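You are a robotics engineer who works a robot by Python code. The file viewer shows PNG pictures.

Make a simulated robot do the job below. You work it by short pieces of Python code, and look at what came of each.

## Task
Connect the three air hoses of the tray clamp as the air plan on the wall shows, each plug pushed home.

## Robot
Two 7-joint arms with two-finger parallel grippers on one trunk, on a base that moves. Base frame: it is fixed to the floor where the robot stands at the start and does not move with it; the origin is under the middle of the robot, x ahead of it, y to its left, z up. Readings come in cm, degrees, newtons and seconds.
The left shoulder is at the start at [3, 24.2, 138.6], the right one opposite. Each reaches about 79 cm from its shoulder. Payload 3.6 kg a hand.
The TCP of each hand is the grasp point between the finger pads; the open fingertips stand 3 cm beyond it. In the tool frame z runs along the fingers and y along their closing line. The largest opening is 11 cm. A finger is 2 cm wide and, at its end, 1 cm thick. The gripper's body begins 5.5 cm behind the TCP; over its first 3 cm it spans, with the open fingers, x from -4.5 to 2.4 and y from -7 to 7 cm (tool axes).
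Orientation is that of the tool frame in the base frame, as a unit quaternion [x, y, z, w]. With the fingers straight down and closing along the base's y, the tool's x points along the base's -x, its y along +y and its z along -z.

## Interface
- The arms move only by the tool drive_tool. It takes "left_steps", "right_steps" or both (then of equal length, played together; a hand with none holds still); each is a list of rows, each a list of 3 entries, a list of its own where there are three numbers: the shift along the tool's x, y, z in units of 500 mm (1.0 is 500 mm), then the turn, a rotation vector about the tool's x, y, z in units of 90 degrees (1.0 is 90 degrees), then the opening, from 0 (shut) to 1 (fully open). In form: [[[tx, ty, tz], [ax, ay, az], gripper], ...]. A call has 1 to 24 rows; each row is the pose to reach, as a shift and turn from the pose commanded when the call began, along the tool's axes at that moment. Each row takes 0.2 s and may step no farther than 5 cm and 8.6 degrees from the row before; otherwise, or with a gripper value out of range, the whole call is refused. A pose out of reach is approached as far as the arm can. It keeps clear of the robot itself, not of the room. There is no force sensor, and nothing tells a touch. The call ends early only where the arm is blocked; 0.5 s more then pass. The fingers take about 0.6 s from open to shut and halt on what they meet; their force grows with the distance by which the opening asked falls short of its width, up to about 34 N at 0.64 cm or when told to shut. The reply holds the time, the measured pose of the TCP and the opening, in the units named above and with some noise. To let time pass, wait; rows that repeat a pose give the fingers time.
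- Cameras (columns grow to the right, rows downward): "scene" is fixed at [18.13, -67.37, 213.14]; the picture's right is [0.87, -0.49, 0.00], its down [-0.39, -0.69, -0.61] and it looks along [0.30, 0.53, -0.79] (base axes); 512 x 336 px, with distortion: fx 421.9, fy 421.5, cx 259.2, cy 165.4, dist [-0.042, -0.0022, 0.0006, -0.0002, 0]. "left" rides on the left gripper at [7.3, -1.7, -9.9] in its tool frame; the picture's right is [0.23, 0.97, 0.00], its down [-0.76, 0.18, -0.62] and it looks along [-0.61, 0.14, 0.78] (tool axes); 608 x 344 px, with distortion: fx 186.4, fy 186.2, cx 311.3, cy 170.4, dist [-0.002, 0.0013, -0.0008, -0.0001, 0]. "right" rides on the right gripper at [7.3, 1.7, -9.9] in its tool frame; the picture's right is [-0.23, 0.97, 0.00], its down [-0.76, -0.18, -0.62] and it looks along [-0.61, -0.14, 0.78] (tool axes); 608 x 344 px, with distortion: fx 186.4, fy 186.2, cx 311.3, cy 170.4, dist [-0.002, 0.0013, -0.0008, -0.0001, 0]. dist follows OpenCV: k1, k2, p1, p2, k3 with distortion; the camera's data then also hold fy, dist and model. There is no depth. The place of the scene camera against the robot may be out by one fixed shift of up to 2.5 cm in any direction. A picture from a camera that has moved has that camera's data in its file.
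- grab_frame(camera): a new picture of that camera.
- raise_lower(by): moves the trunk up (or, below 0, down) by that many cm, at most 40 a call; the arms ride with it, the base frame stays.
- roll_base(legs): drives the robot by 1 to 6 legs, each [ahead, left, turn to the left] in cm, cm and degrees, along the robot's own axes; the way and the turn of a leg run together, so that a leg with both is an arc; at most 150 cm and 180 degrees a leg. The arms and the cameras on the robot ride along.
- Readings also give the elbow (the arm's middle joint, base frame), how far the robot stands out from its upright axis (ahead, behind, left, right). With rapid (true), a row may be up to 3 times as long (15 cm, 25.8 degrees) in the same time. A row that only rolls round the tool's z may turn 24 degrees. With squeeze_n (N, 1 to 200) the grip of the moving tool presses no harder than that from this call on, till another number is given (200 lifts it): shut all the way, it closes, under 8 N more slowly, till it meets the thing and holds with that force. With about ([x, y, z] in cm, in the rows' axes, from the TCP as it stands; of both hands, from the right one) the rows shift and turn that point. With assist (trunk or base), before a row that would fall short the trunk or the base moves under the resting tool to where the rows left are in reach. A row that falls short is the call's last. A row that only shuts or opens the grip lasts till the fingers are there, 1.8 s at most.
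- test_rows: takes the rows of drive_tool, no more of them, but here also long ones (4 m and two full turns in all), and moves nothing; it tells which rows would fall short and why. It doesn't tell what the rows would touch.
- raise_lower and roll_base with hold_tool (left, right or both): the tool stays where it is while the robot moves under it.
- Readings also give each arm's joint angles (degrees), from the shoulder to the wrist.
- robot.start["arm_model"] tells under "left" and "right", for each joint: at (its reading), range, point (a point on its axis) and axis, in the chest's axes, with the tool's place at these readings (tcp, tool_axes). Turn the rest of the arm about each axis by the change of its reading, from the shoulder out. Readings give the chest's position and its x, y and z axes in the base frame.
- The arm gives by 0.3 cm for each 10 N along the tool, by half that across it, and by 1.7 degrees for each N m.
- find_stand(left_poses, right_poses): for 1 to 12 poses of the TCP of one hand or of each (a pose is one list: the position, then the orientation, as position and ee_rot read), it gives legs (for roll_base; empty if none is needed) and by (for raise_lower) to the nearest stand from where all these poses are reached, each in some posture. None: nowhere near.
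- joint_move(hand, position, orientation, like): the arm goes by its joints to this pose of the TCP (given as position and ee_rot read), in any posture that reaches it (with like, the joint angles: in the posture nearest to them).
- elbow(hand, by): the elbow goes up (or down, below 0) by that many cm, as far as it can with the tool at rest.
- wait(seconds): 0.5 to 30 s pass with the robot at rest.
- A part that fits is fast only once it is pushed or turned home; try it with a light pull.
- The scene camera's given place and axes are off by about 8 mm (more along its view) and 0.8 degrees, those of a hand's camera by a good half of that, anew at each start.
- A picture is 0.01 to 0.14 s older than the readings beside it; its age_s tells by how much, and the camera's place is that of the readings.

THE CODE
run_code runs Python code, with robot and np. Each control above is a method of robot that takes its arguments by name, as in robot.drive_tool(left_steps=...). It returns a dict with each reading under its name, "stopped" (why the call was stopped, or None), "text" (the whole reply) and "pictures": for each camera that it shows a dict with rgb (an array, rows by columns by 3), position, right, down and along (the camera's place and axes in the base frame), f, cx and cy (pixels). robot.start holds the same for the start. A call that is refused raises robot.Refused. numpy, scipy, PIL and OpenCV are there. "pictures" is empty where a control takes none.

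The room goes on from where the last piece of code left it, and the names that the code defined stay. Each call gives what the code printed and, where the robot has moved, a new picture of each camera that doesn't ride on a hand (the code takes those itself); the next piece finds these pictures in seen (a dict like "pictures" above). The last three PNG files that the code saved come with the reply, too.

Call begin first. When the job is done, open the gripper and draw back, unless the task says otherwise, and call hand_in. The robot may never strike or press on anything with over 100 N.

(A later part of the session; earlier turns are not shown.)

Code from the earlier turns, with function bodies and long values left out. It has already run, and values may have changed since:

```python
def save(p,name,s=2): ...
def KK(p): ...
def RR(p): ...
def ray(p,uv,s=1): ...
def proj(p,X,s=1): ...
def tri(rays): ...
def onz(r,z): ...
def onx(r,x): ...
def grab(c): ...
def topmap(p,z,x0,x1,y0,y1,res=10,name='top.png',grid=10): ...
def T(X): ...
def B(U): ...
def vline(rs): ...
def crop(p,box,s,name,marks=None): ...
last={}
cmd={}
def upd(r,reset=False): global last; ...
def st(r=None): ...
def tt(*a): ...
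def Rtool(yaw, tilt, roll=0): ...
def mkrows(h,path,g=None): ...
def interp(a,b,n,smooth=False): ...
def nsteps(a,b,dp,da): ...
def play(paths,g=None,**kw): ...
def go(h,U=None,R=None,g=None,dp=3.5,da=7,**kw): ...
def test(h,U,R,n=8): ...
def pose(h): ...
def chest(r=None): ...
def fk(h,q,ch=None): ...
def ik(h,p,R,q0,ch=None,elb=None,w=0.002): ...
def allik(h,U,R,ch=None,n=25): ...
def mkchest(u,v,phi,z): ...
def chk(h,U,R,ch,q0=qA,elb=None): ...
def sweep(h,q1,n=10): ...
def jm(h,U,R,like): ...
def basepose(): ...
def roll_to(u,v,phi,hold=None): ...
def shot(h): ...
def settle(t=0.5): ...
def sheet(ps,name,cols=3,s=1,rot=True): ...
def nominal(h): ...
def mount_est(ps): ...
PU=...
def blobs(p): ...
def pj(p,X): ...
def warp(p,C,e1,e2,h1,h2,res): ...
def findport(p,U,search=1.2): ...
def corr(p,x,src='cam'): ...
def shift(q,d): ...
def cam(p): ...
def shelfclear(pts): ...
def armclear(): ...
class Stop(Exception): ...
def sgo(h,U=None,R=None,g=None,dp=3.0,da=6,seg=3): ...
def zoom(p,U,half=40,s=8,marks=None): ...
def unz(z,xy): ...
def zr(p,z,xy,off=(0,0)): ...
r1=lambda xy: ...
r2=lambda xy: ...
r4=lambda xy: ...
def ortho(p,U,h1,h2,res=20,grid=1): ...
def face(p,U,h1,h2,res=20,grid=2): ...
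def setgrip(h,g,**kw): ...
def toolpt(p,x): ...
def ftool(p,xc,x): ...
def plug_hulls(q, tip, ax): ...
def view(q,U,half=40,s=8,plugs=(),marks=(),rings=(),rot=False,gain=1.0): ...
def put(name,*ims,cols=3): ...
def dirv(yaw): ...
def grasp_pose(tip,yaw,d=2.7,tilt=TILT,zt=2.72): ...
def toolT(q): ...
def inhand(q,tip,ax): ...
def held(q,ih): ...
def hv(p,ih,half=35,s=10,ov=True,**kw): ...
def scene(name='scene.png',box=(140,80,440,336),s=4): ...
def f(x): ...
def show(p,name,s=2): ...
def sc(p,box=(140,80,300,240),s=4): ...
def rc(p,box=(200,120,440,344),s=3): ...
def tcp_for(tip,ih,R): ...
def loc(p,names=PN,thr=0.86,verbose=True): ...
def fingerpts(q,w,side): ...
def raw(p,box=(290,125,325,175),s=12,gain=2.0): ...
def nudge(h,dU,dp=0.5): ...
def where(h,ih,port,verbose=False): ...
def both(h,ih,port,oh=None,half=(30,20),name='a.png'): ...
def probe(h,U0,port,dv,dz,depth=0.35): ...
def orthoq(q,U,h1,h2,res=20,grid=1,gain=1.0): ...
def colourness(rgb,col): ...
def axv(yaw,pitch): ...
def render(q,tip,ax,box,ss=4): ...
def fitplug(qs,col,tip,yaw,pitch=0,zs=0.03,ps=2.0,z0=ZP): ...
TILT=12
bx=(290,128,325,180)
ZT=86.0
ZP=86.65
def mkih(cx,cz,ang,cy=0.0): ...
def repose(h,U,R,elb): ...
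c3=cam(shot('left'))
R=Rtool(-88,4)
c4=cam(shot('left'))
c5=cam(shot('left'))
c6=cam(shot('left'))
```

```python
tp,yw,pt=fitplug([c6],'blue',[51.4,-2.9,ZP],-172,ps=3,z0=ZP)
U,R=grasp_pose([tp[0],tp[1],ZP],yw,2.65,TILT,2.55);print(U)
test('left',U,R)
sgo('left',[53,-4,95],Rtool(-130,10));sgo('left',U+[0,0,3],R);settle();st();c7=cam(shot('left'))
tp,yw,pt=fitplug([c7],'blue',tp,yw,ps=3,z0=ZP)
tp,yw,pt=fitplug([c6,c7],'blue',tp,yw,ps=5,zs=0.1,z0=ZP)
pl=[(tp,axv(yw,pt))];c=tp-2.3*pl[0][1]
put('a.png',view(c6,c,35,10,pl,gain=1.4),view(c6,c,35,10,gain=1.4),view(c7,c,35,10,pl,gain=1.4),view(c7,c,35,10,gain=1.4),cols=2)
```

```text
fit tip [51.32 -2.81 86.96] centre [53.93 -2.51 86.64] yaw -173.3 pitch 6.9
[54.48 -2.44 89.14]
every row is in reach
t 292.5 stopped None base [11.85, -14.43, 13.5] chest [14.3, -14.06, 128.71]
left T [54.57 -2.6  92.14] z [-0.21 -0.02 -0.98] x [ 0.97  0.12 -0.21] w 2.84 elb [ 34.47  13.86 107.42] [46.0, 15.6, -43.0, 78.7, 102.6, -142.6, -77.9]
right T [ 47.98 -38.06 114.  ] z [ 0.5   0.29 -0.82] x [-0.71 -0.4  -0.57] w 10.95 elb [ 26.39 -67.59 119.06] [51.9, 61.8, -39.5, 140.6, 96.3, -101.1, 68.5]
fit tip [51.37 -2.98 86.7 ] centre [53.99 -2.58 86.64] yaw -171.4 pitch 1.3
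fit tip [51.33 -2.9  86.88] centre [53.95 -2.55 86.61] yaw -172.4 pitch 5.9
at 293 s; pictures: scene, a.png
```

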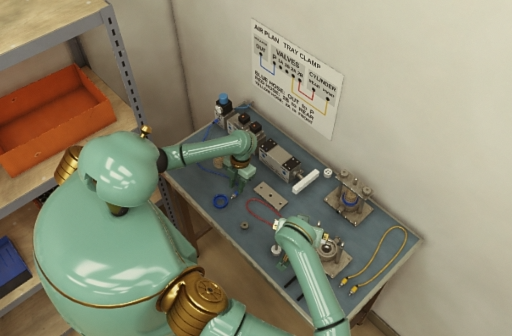

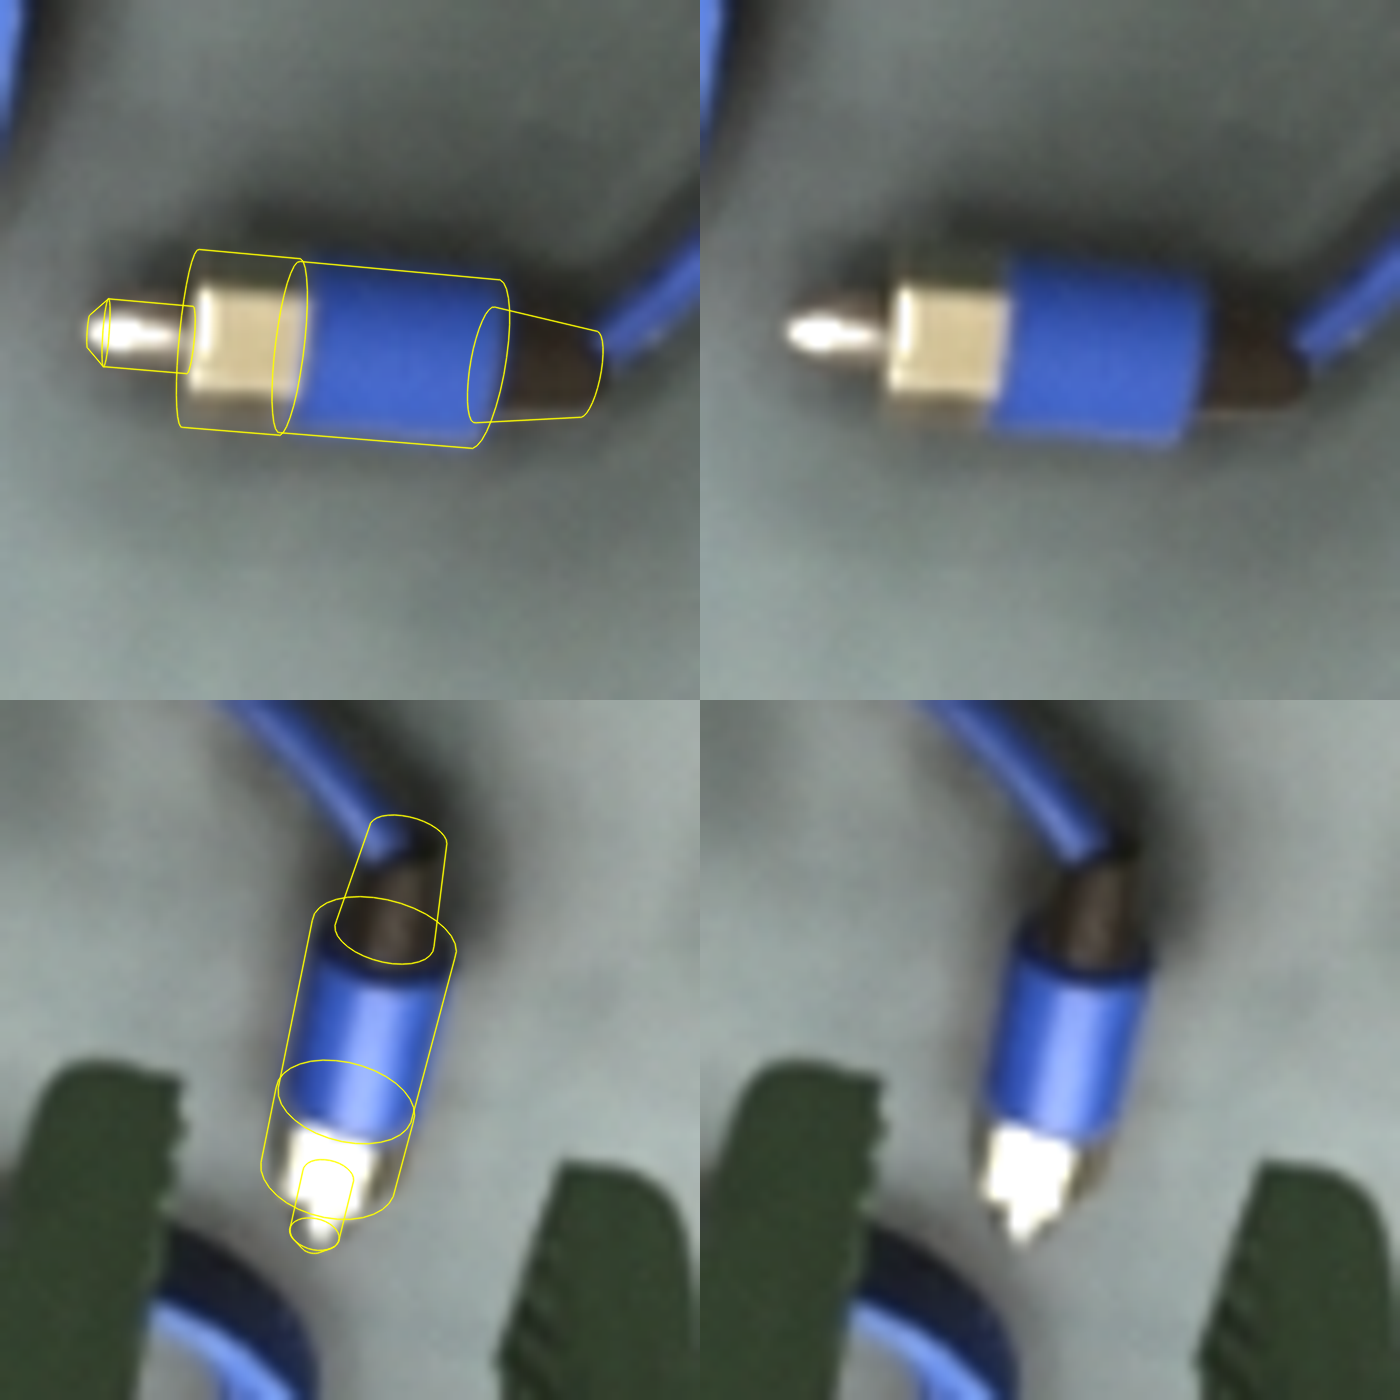

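```python
def pick(h,col,tp,yw,q,tilt=None,d=2.65,lift=2.5):
    tilt=TILT if tilt is None else tilt
    tp,yw,pt=fitplug([q],col,tp,yw,ps=0.1,z0=ZP)
    U,R=grasp_pose([tp[0],tp[1],ZP],yw,d,tilt,2.5);off=T(cmd[h][0])-toolT(q)[0]
    zc=ZT+2.93*np.cos(np.radians(tilt))+np.sin(np.radians(tilt))*0.98
    sgo(h,[U[0]+off[0],U[1]+off[1],zc+0.8],R,dp=1.0)
    sgo(h,[U[0]+off[0],U[1]+off[1],zc-0.06],R,dp=0.4);settle();g0=cam(shot(h))
    print('cmd z',T(cmd[h][0])[2],'cam z',toolT(g0)[0][2],'meas',T(last[h+'_position'])[2])
    tp0=fitplug([g0],col,tp,yw,ps=0.1,z0=ZP); i0=inhand(g0,tp0[0],dirv(tp0[1]));print('centre in tool',i0[0]-2.65*i0[1],i0[1])
    w=setgrip(h,0.0,squeeze_n=200);settle();g1=cam(shot(h))
    nudge(h,[0,0,lift],dp=0.8);settle();g2=cam(shot(h));print('width',w,last[h+'_grip_width'])
    c=i0[0]-2.65*i0[1]
    return g0,g1,g2,c
g0,g1,g2,cc=pick('left','blue',tp,-171,c7)
ih=mkih(cc[0],cc[2],12,0.02)
def hq(q,ih,ov=True,half=30,s=14,gain=1.6):
    t_,a_=held(q,ih);return view(q,t_-2.2*a_,half,s,[(t_,a_)] if ov else [],gain=gain)
put('b.png',raw(g0,bx),raw(g1,bx),raw(g2,bx));put('a.png',hq(g2,ih),hq(g2,ih,False))
```

```text
fit tip [51.39 -2.98 86.66] centre [54.01 -2.58 86.66] yaw -171.3 pitch 0.0
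cmd z 89.00972592715145 cam z 89.16341299027161 meas 89.08
fit tip [51.4  -2.96 86.66] centre [54.02 -2.55 86.66] yaw -171.0 pitch 0.0
centre in tool [0.01 0.05 2.56] [-0.98  0.01  0.21]
width 1.23 1.23
at 298 s; pictures: scene, b.png, a.png
```

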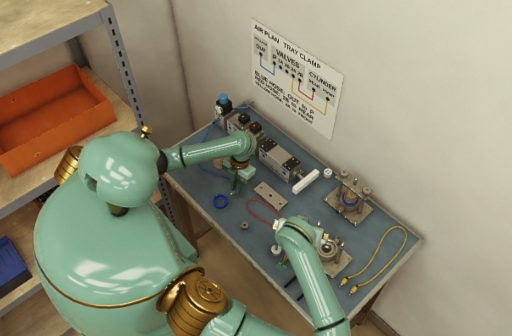

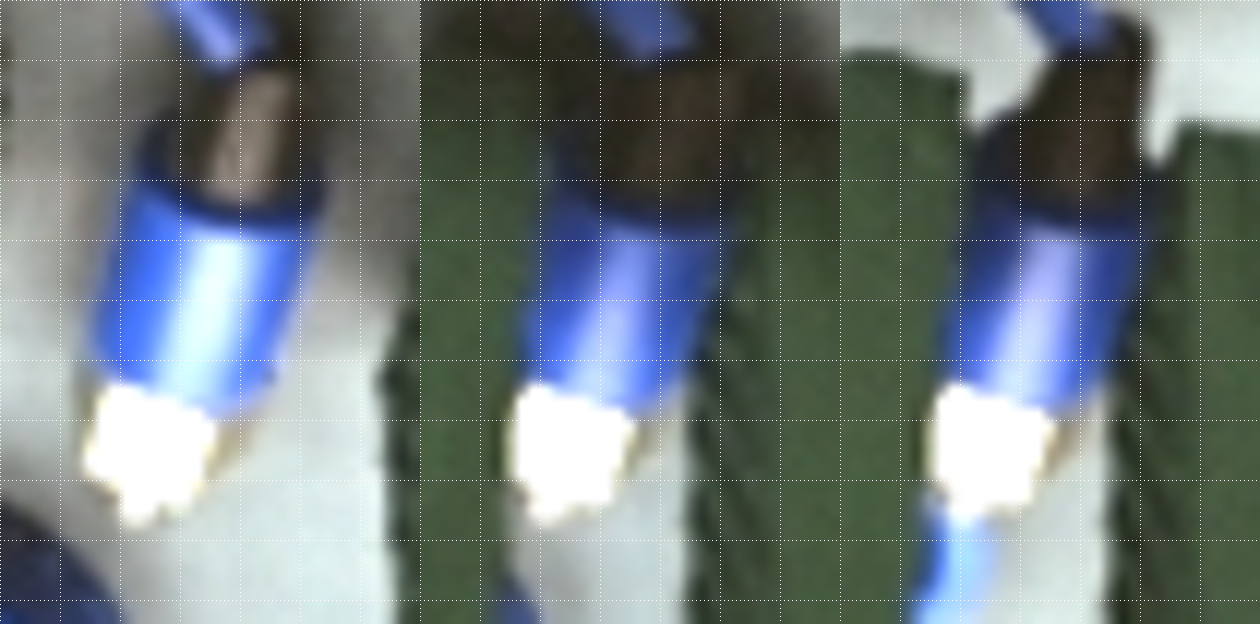

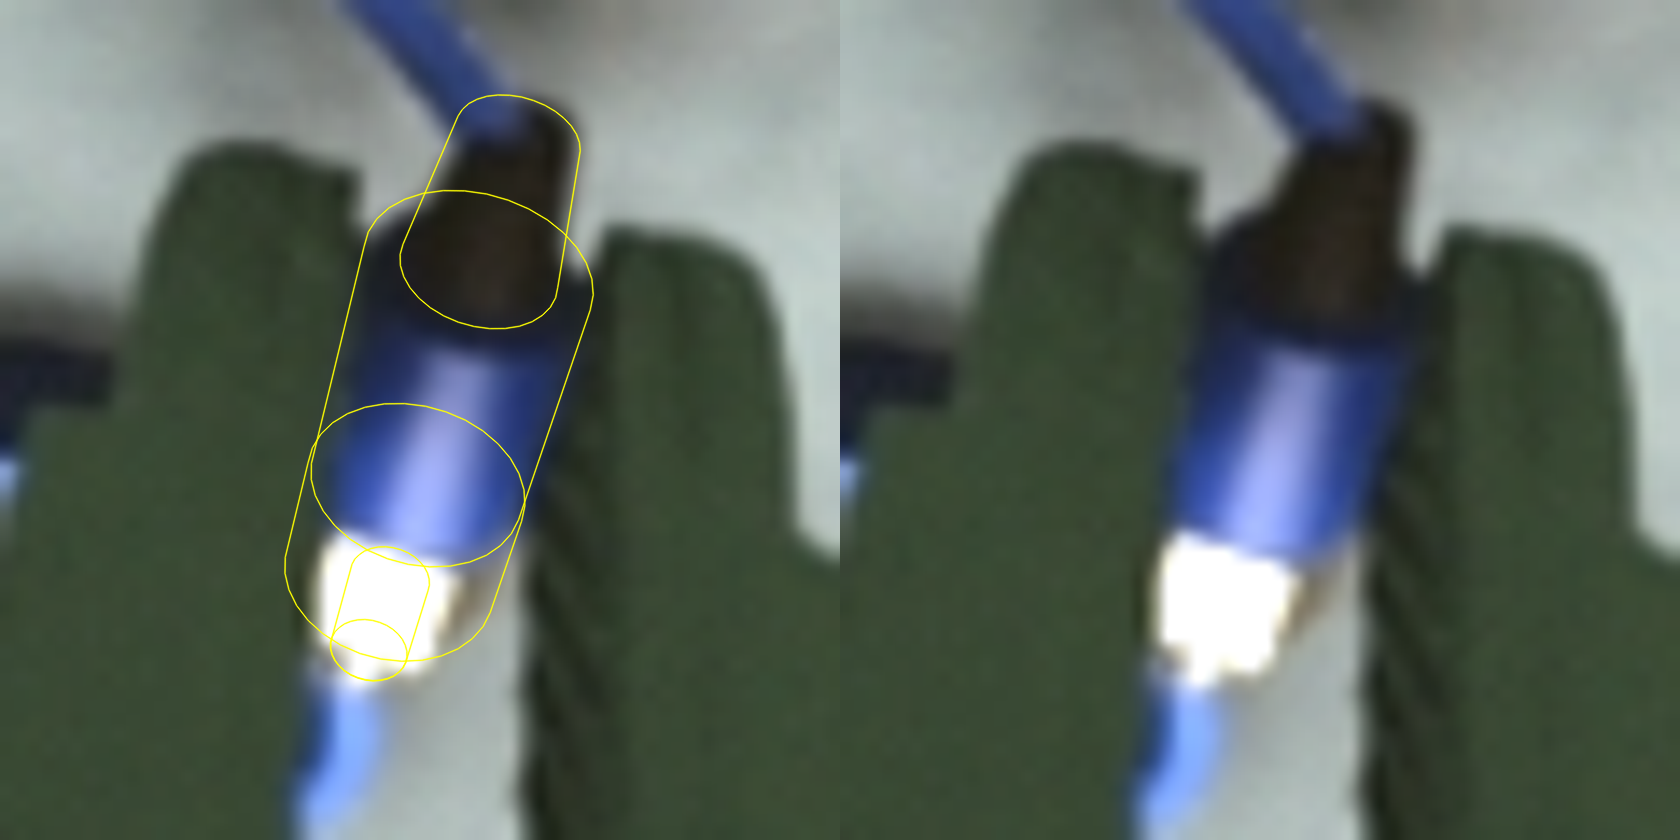

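```python
ih=mkih(cc[0],2.52,12,0.04)
sgo('left',[52,-1,96],Rtool(-130,12),dp=1.5,da=5)
sgo('left',[50,4,98],Rtool(-80,12),dp=1.5,da=5);settle();s1=grab('scene')
sgo('left',[51,14,99],Rtool(-35,12),dp=1.5,da=5);settle();s2=grab('scene');print(T(last['left_elbow']),armclear())
sgo('left',[55,20,98],Rtool(-10,12),dp=1.5,da=5);settle();s3=grab('scene');print(T(last['left_elbow']),armclear())
put('a.png',sc(s1),sc(s2),sc(s3))
```

```text
elbow down [ 27.25  23.63 106.53] 10.6
elbow down [ 24.51  24.49 105.29] 10.1
elbow down [ 23.63  22.42 103.45] 12.0
[ 23.41  24.19 104.54] 10.473738079792472
[ 24.51  25.02 105.58] 9.543393373683095
at 314 s; pictures: scene, a.png
```

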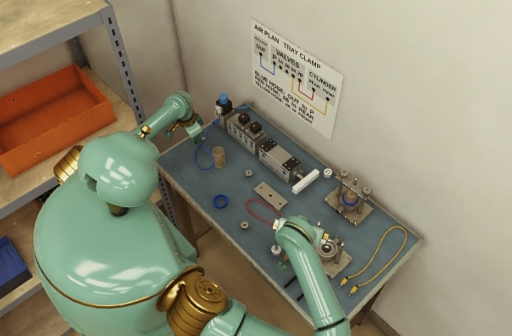

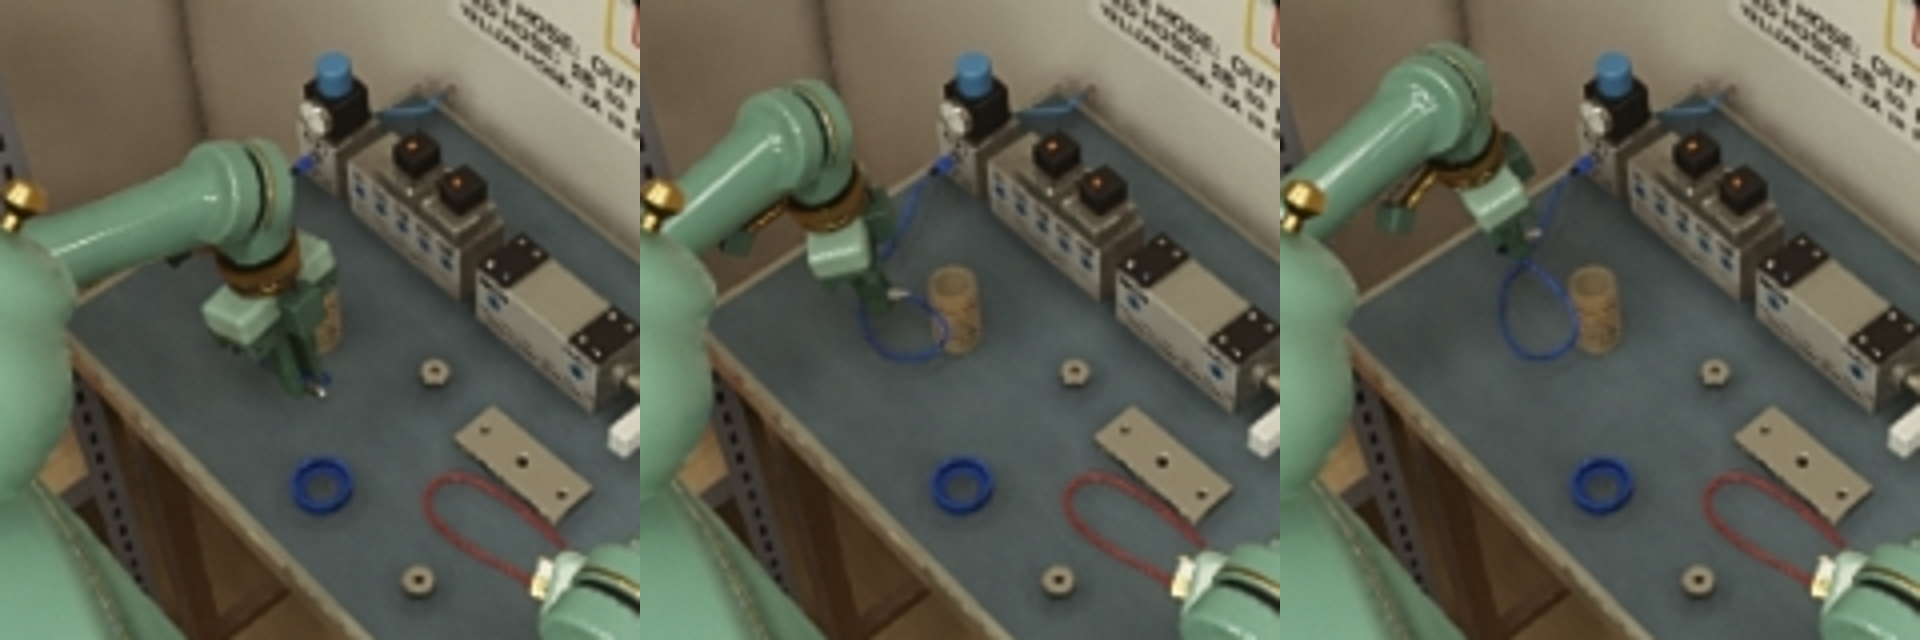

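```python
sgo('right',[46,-20,108],Rtool(60,40));sgo('right',[46,-6,104],Rtool(72,42));settle();o=shot('right');show(o,'right.png');show(shot('left'),'left.png')
```

```text
at 318 s; pictures: scene, right.png, left.png
```

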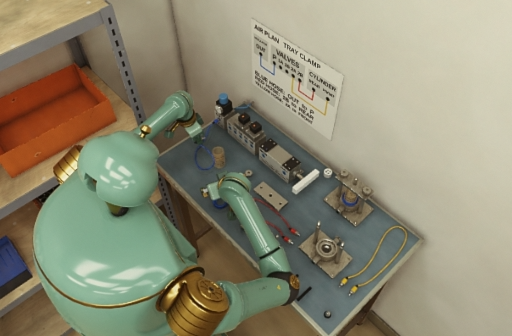

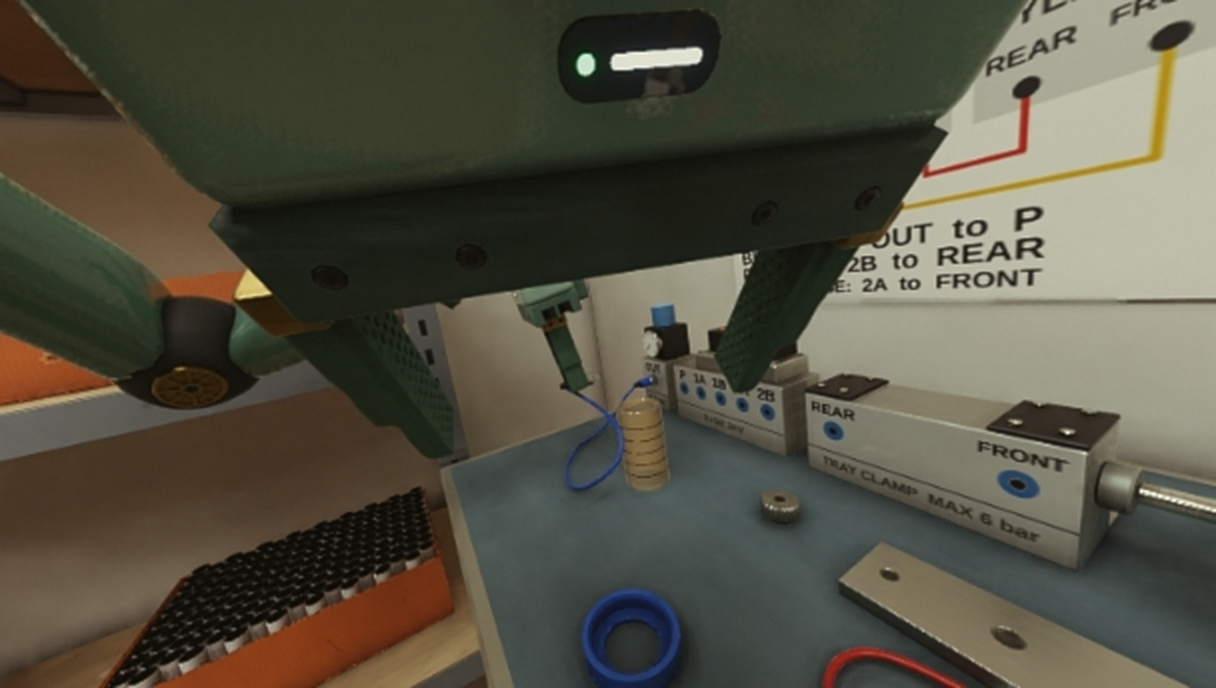

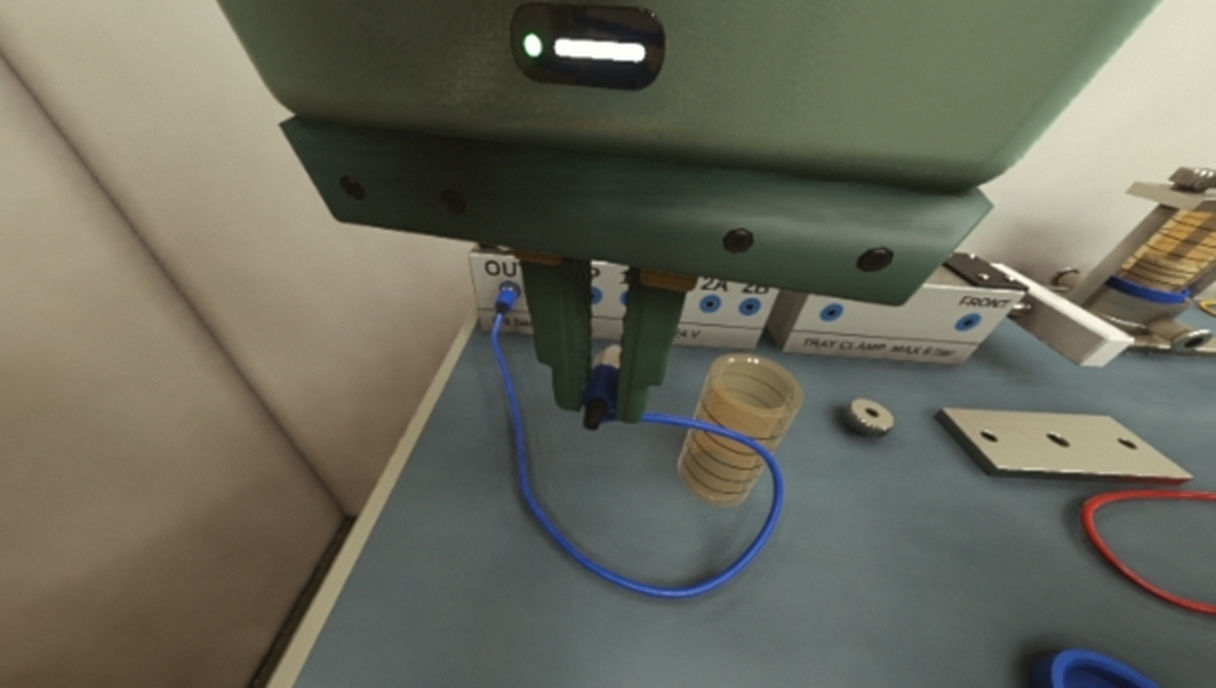

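```python
RI=Rtool(0.4,12)
sgo('left',[62,22.5,96.5],RI,dp=1.0,da=3);settle();o1=shot('right');l1=shot('left')
sgo('left',tcp_for(PU['P']-[2.5,0,0],ih,RI),RI,dp=0.8,da=3);settle();o2=shot('right');l2=shot('left')
sheet([o1,l1,o2,l2],'sheet.png',2,1.5);st()
```

```text
t 325.2 stopped None base [11.85, -14.43, 13.5] chest [14.3, -14.04, 128.54]
left T [65.42 20.79 93.1 ] z [ 0.21  0.   -0.98] x [-0.98 -0.   -0.21] w 1.23 elb [ 32.58  20.16 108.17] [43.4, 25.0, -13.6, 66.0, 63.2, -109.2, 36.4]
right T [ 45.88  -6.08 104.02] z [ 0.21  0.63 -0.74] x [-0.22 -0.71 -0.67] w 10.95 elb [ 34.78 -43.86 106.75] [47.3, 9.9, -62.6, 112.0, 69.3, -90.2, 33.8]
at 325 s; pictures: scene, sheet.png
```

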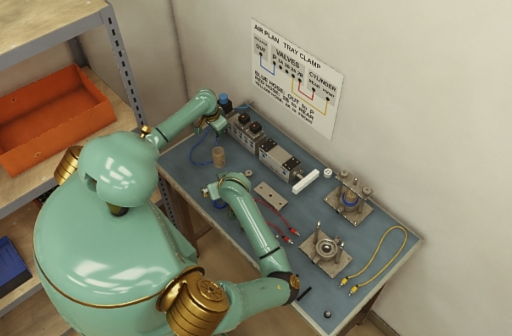

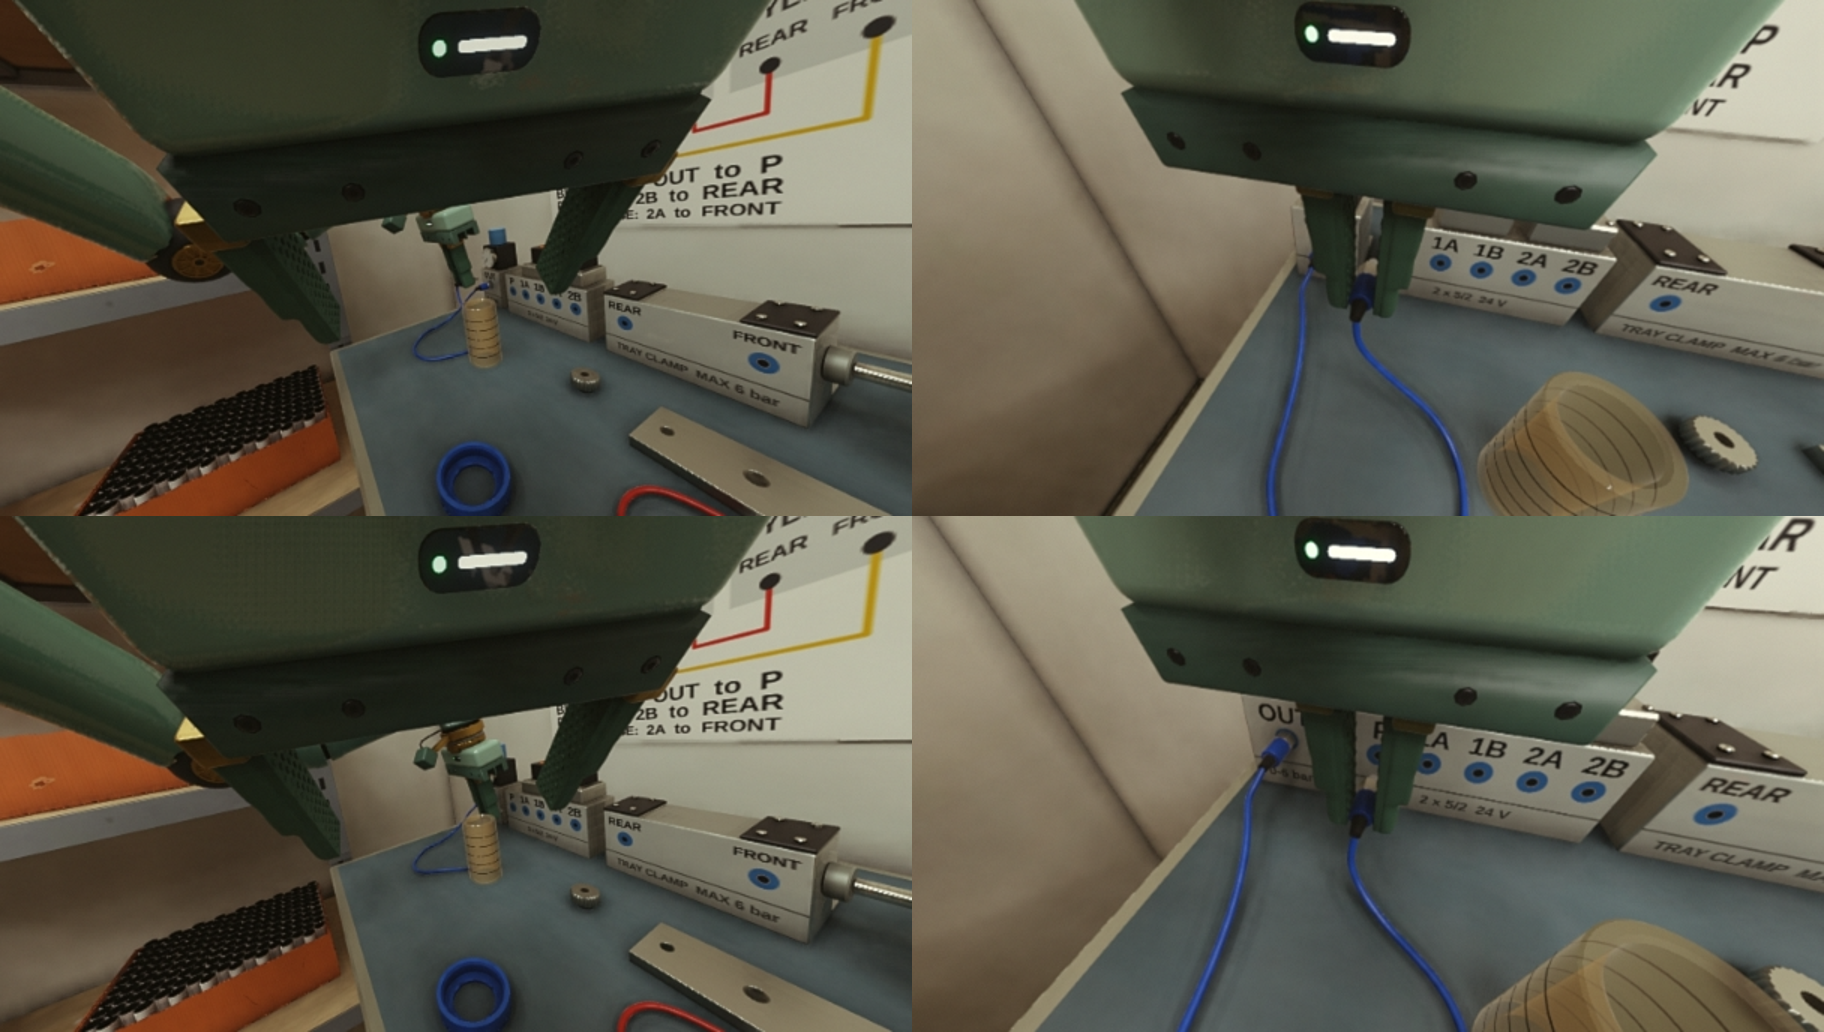

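```python
sgo('right',[56,-3,103],Rtool(68,55));sgo('right',[63,2,101],Rtool(70,62));settle()
def approach(h,ih,port,gaps=(1.2,0.7,0.35),dz=0.03):
    q,t_,a_=where(h,ih,port)
    for g_ in gaps:
        nudge(h,PU[port]-[g_,0,-dz]-t_);settle();q,t_,a_=where(h,ih,port)
approach('left',ih,'P')
q,qo,t_,a_=both('left',ih,'P')
```

```text
tip-port [-2.43  0.03  0.03] axis [ 1.    0.01 -0.  ] cmd [65.38 20.8  92.9 ] meas [65.42 20.77 93.11] w 1.23
tip-port [-1.18 -0.07 -0.01] axis [ 1.  0. -0.] cmd [66.61 20.78 92.9 ] meas [66.64 20.79 93.01] w 1.23
tip-port [-0.73  0.06  0.06] axis [1. 0. 0.] cmd [67.09 20.84 92.95] meas [67.23 20.83 92.92] w 1.23
tip-port [-0.31  0.   -0.04] axis [1. 0. 0.] cmd [67.47 20.79 92.91] meas [67.49 20.81 93.01] w 1.23
tip-port [-0.32  0.   -0.04] axis [1. 0. 0.] cmd [67.47 20.79 92.91] meas [67.49 20.81 93.01] w 1.23
at 332 s; pictures: scene, a.png
```

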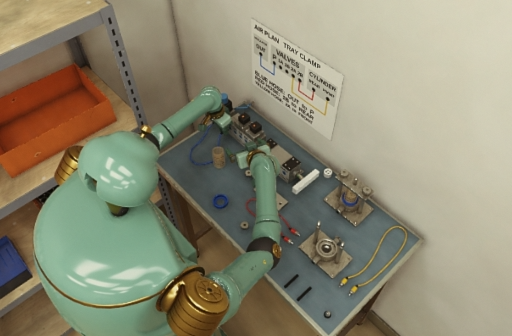

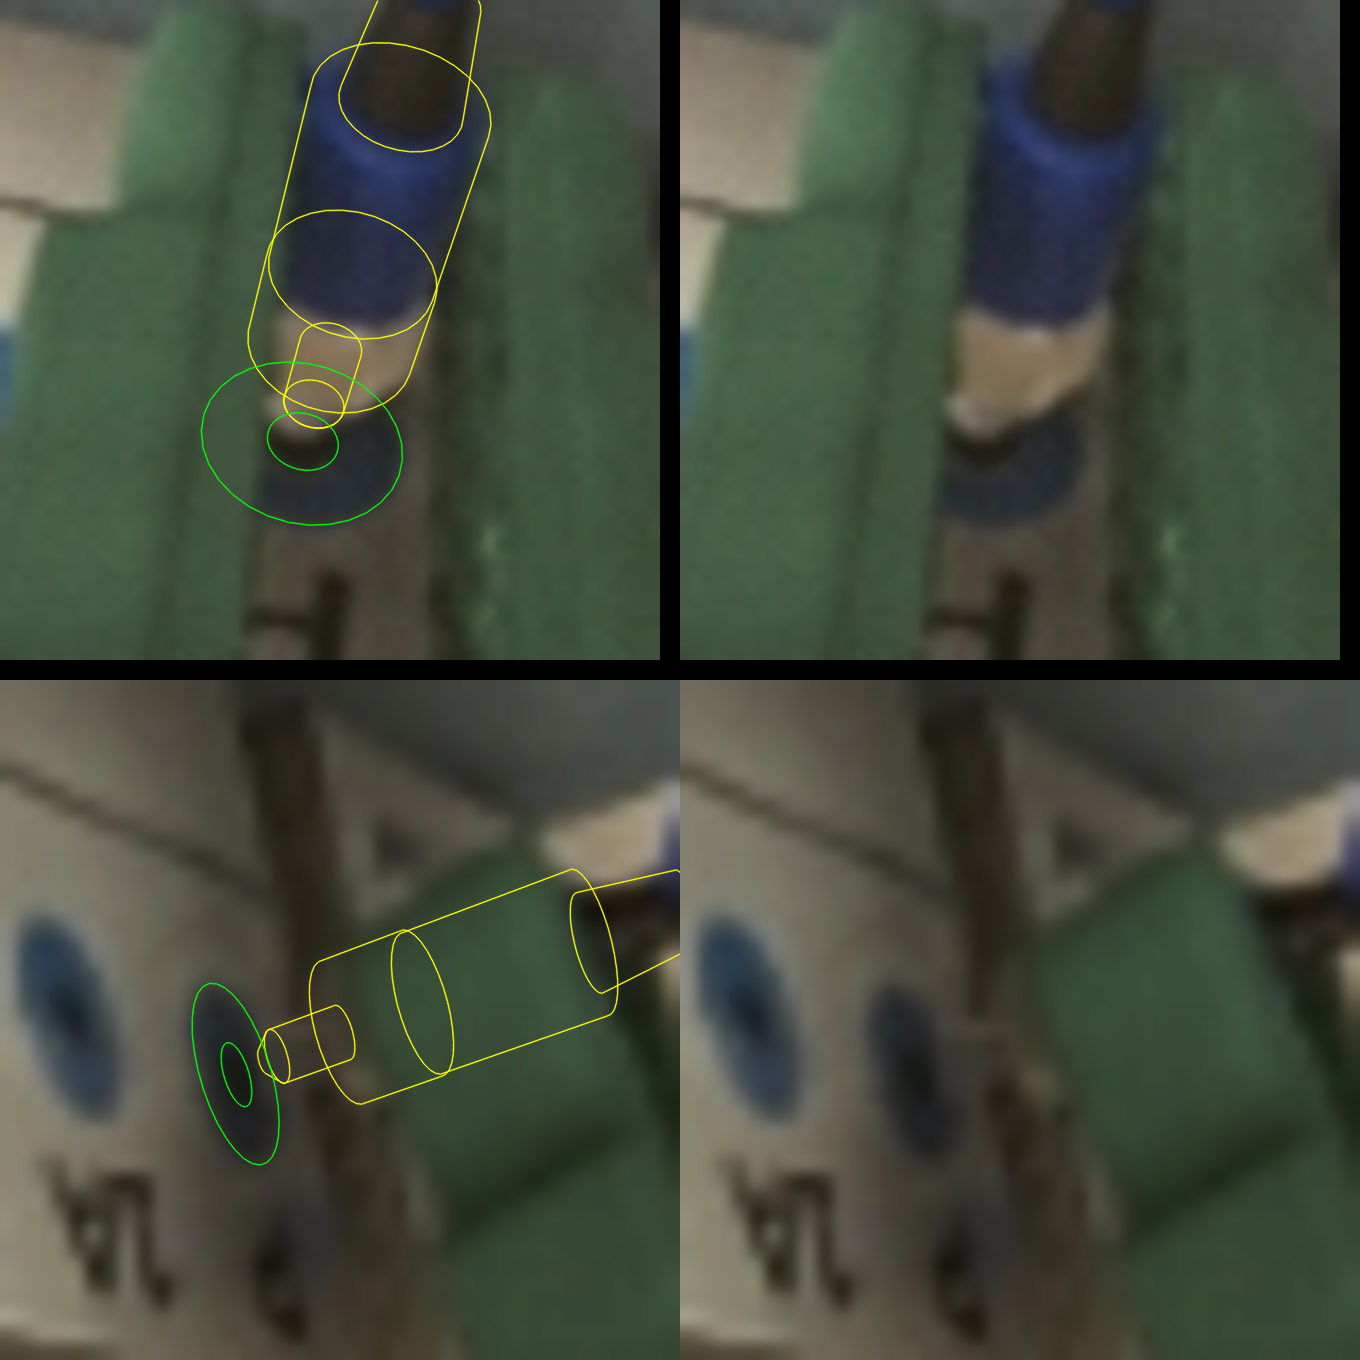

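```python
def push(h,ih,port,n=10,step=0.22,maxdefl=0.85):
    qs=[];q,t_,a_=where(h,ih,port);d0=(t_-PU[port])[0];tot=0
    for k in range(n):
        nudge(h,[step,0,0.0],dp=0.12);tot+=step;settle();q,t_,a_=where(h,ih,port);qs.append(q)
        d=(t_-PU[port])[0];defl=d0+tot-d;print('   depth %.2f defl %.2f'%(d,defl))
        if d>0.8: print('SEATED?');break
        if defl>maxdefl or (d<0.15 and defl>0.3): print('RESISTS');break
    return qs,defl
nudge('left',[0,0.03,0.0],dp=0.15)
qs,defl=push('left',ih,'P')
put('b.png',raw(g2,bx),*[raw(x,bx) for x in qs[1::2]],raw(qs[-1],bx),cols=3)
q,qo,t_,a_=both('left',ih,'P')
```

```text
tip-port [-0.32  0.01 -0.03] axis [1. 0. 0.] cmd [67.47 20.82 92.91] meas [67.48 20.82 93.01] w 1.23
tip-port [-0.11  0.05  0.02] axis [ 1.  0. -0.] cmd [67.69 20.82 92.91] meas [67.72 20.84 93.01] w 1.23
   depth -0.11 defl 0.01
tip-port [ 0.07  0.07 -0.08] axis [ 1.    0.01 -0.  ] cmd [67.91 20.82 92.91] meas [68.01 20.99 92.84] w 1.23
   depth 0.07 defl 0.05
tip-port [ 0.2   0.07 -0.07] axis [ 1.    0.01 -0.01] cmd [68.13 20.82 92.91] meas [68.05 20.9  92.87] w 1.23
   depth 0.20 defl 0.14
tip-port [ 0.32  0.07 -0.09] axis [ 1.    0.01 -0.01] cmd [68.35 20.82 92.91] meas [68.12 20.78 92.96] w 1.23
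   depth 0.32 defl 0.24
tip-port [ 0.4   0.07 -0.08] axis [ 1.    0.   -0.01] cmd [68.57 20.82 92.91] meas [68.34 20.83 92.91] w 1.23
   depth 0.40 defl 0.38
tip-port [ 0.51  0.07 -0.1 ] axis [ 1.    0.   -0.01] cmd [68.79 20.82 92.91] meas [68.45 20.85 93.  ] w 1.23
   depth 0.51 defl 0.49
tip-port [ 0.9   0.07 -0.08] axis [ 1.    0.   -0.01] cmd [69.01 20.82 92.91] meas [68.83 20.82 93.  ] w 1.23
   depth 0.90 defl 0.32
SEATED?
tip-port [ 0.9   0.07 -0.08] axis [ 1.    0.   -0.01] cmd [69.01 20.82 92.91] meas [68.83 20.82 93.  ] w 1.23
at 340 s; pictures: scene, b.png, a.png
```

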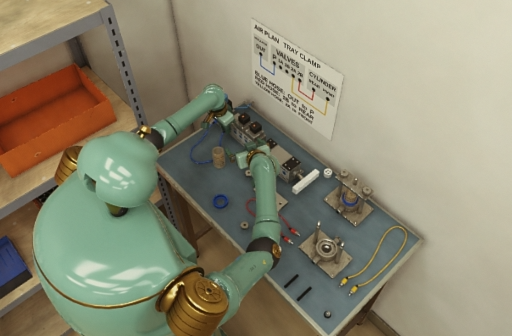

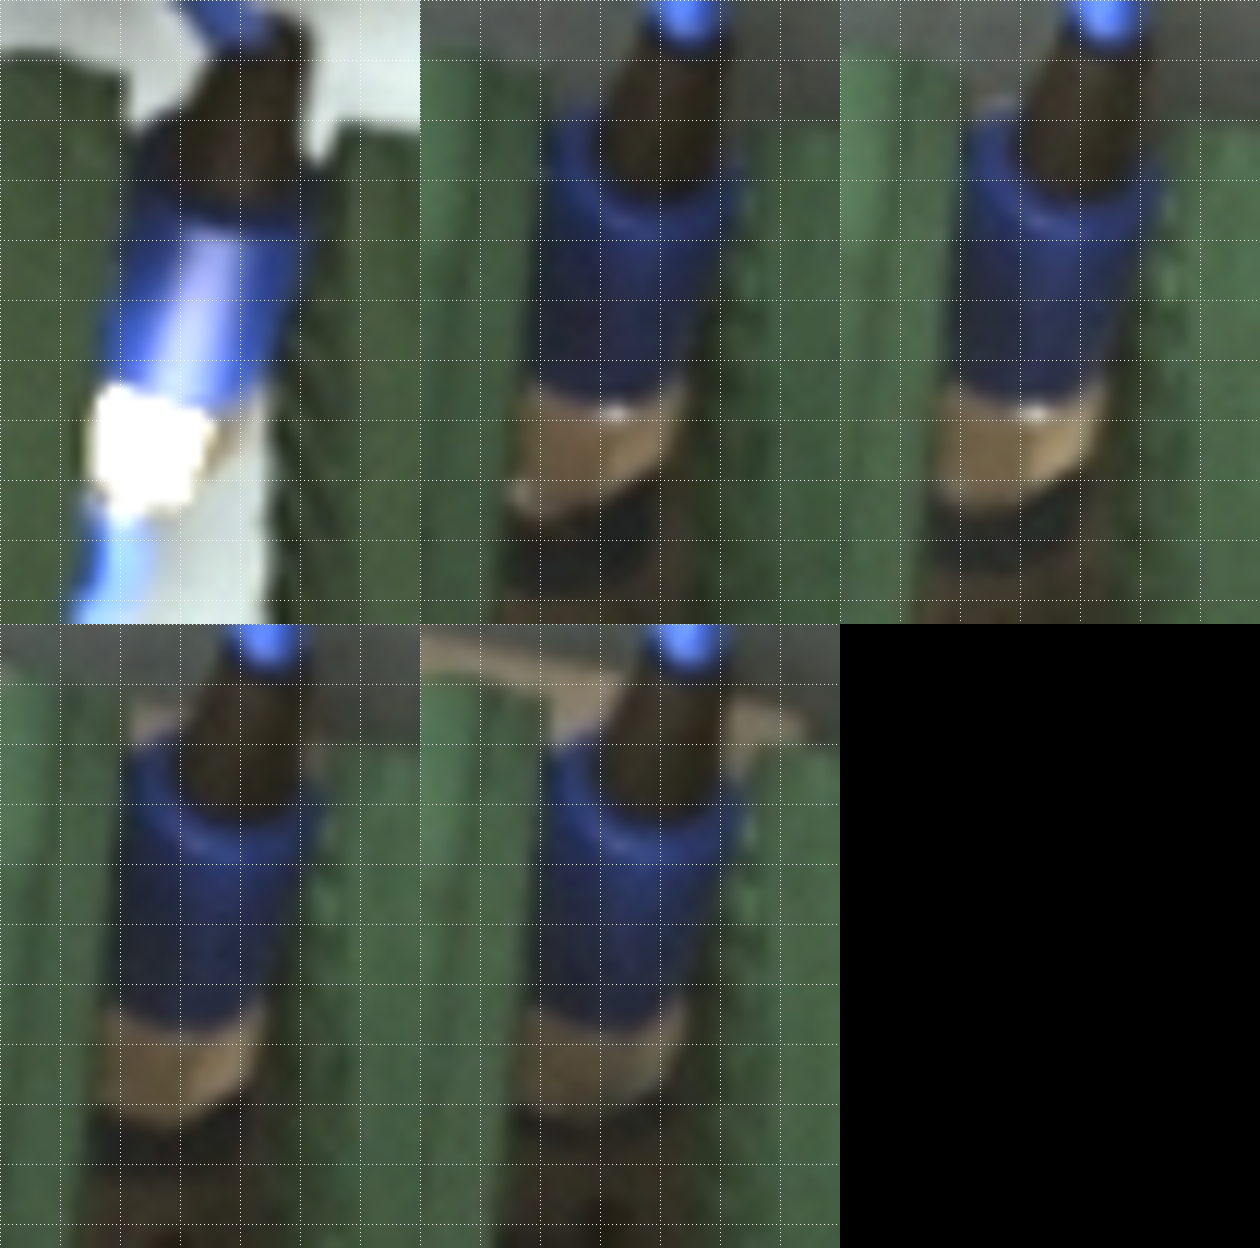

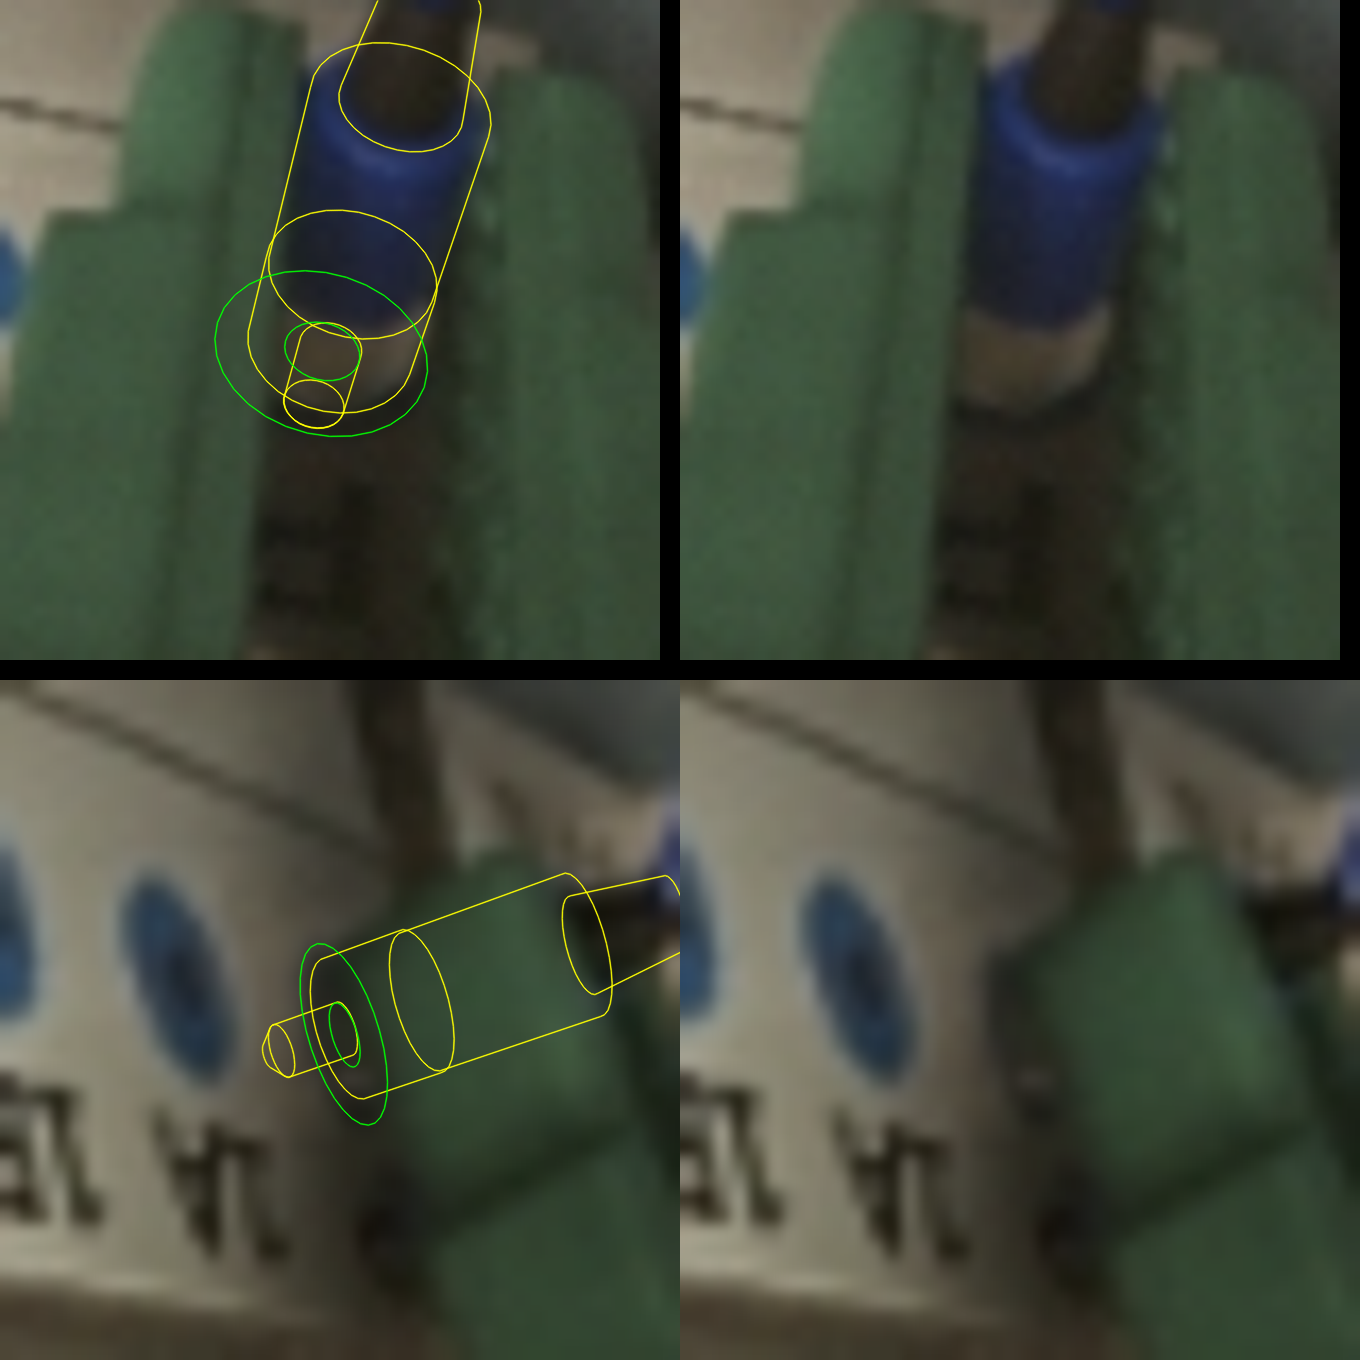

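```python
def confirm(h,ih,port,defl):
    nudge(h,[0.25,0,0.0],dp=0.12);settle();q,t_,a_=where(h,ih,port);d1=(t_-PU[port])[0]
    nudge(h,[-(defl+0.22),0,0.0],dp=0.2);nudge(h,[-0.25,0,0.0],dp=0.12);settle();q,t_,a_=where(h,ih,port);d2=(t_-PU[port])[0]
    nudge(h,[0.25,0,0.0],dp=0.12);settle()
    print('pushed %.2f pulled %.2f'%(d1,d2));return d2>d1-0.1
ok=confirm('left',ih,'P',defl)
if ok:
    setgrip('left',0.22); nudge('left',[-1.2,0,3.5],dp=1.0)
    sgo('right',[55,-18,108],Rtool(55,45)); sgo('right',[54,-40,112],Rtool(20,25))
    sgo('left',[63,18,101],Rtool(10,18));sgo('left',[66,17,102],Rtool(40,22));settle();c1=loc(shot('left'))
    hp=[(PU[n_]+[0.88,0,0],dirv(0)) for n_ in('OUT','P')]
    put('a.png',view(c1,PU['P']-[1,-3,0],50,7,hp,gain=1.4),view(c1,PU['P']-[1,-3,0],50,7,gain=1.4))
    scene();st()
```

```text
tip-port [ 0.9   0.07 -0.07] axis [ 1.    0.   -0.02] cmd [69.26 20.82 92.91] meas [68.86 20.82 93.01] w 1.23
tip-port [ 0.93  0.05 -0.08] axis [1.   0.01 0.  ] cmd [68.47 20.82 92.91] meas [68.8  20.81 92.97] w 1.23
pushed 0.90 pulled 0.93
loc left ['1A', '1B', '2A', '2B'] [-0.1   0.04  0.1   0.01  0.02 -0.09] cost 11.0
t 354.5 stopped None base [11.85, -14.43, 13.5] chest [14.24, -13.96, 128.61]
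left T [ 66.03  16.98 101.94] z [ 0.29  0.24 -0.93] x [-0.71 -0.59 -0.38] w 2.43 elb [ 34.66  15.39 107.57] [45.2, 15.9, -10.8, 81.9, 53.1, -131.7, 90.5]
right T [ 53.86 -40.02 112.15] z [ 0.4   0.14 -0.91] x [-0.85 -0.31 -0.42] w 10.95 elb [ 30.83 -65.43 119.66] [61.9, 54.5, -49.5, 123.8, 101.6, -111.8, 74.6]
at 354 s; pictures: scene, a.png, scene.png
```

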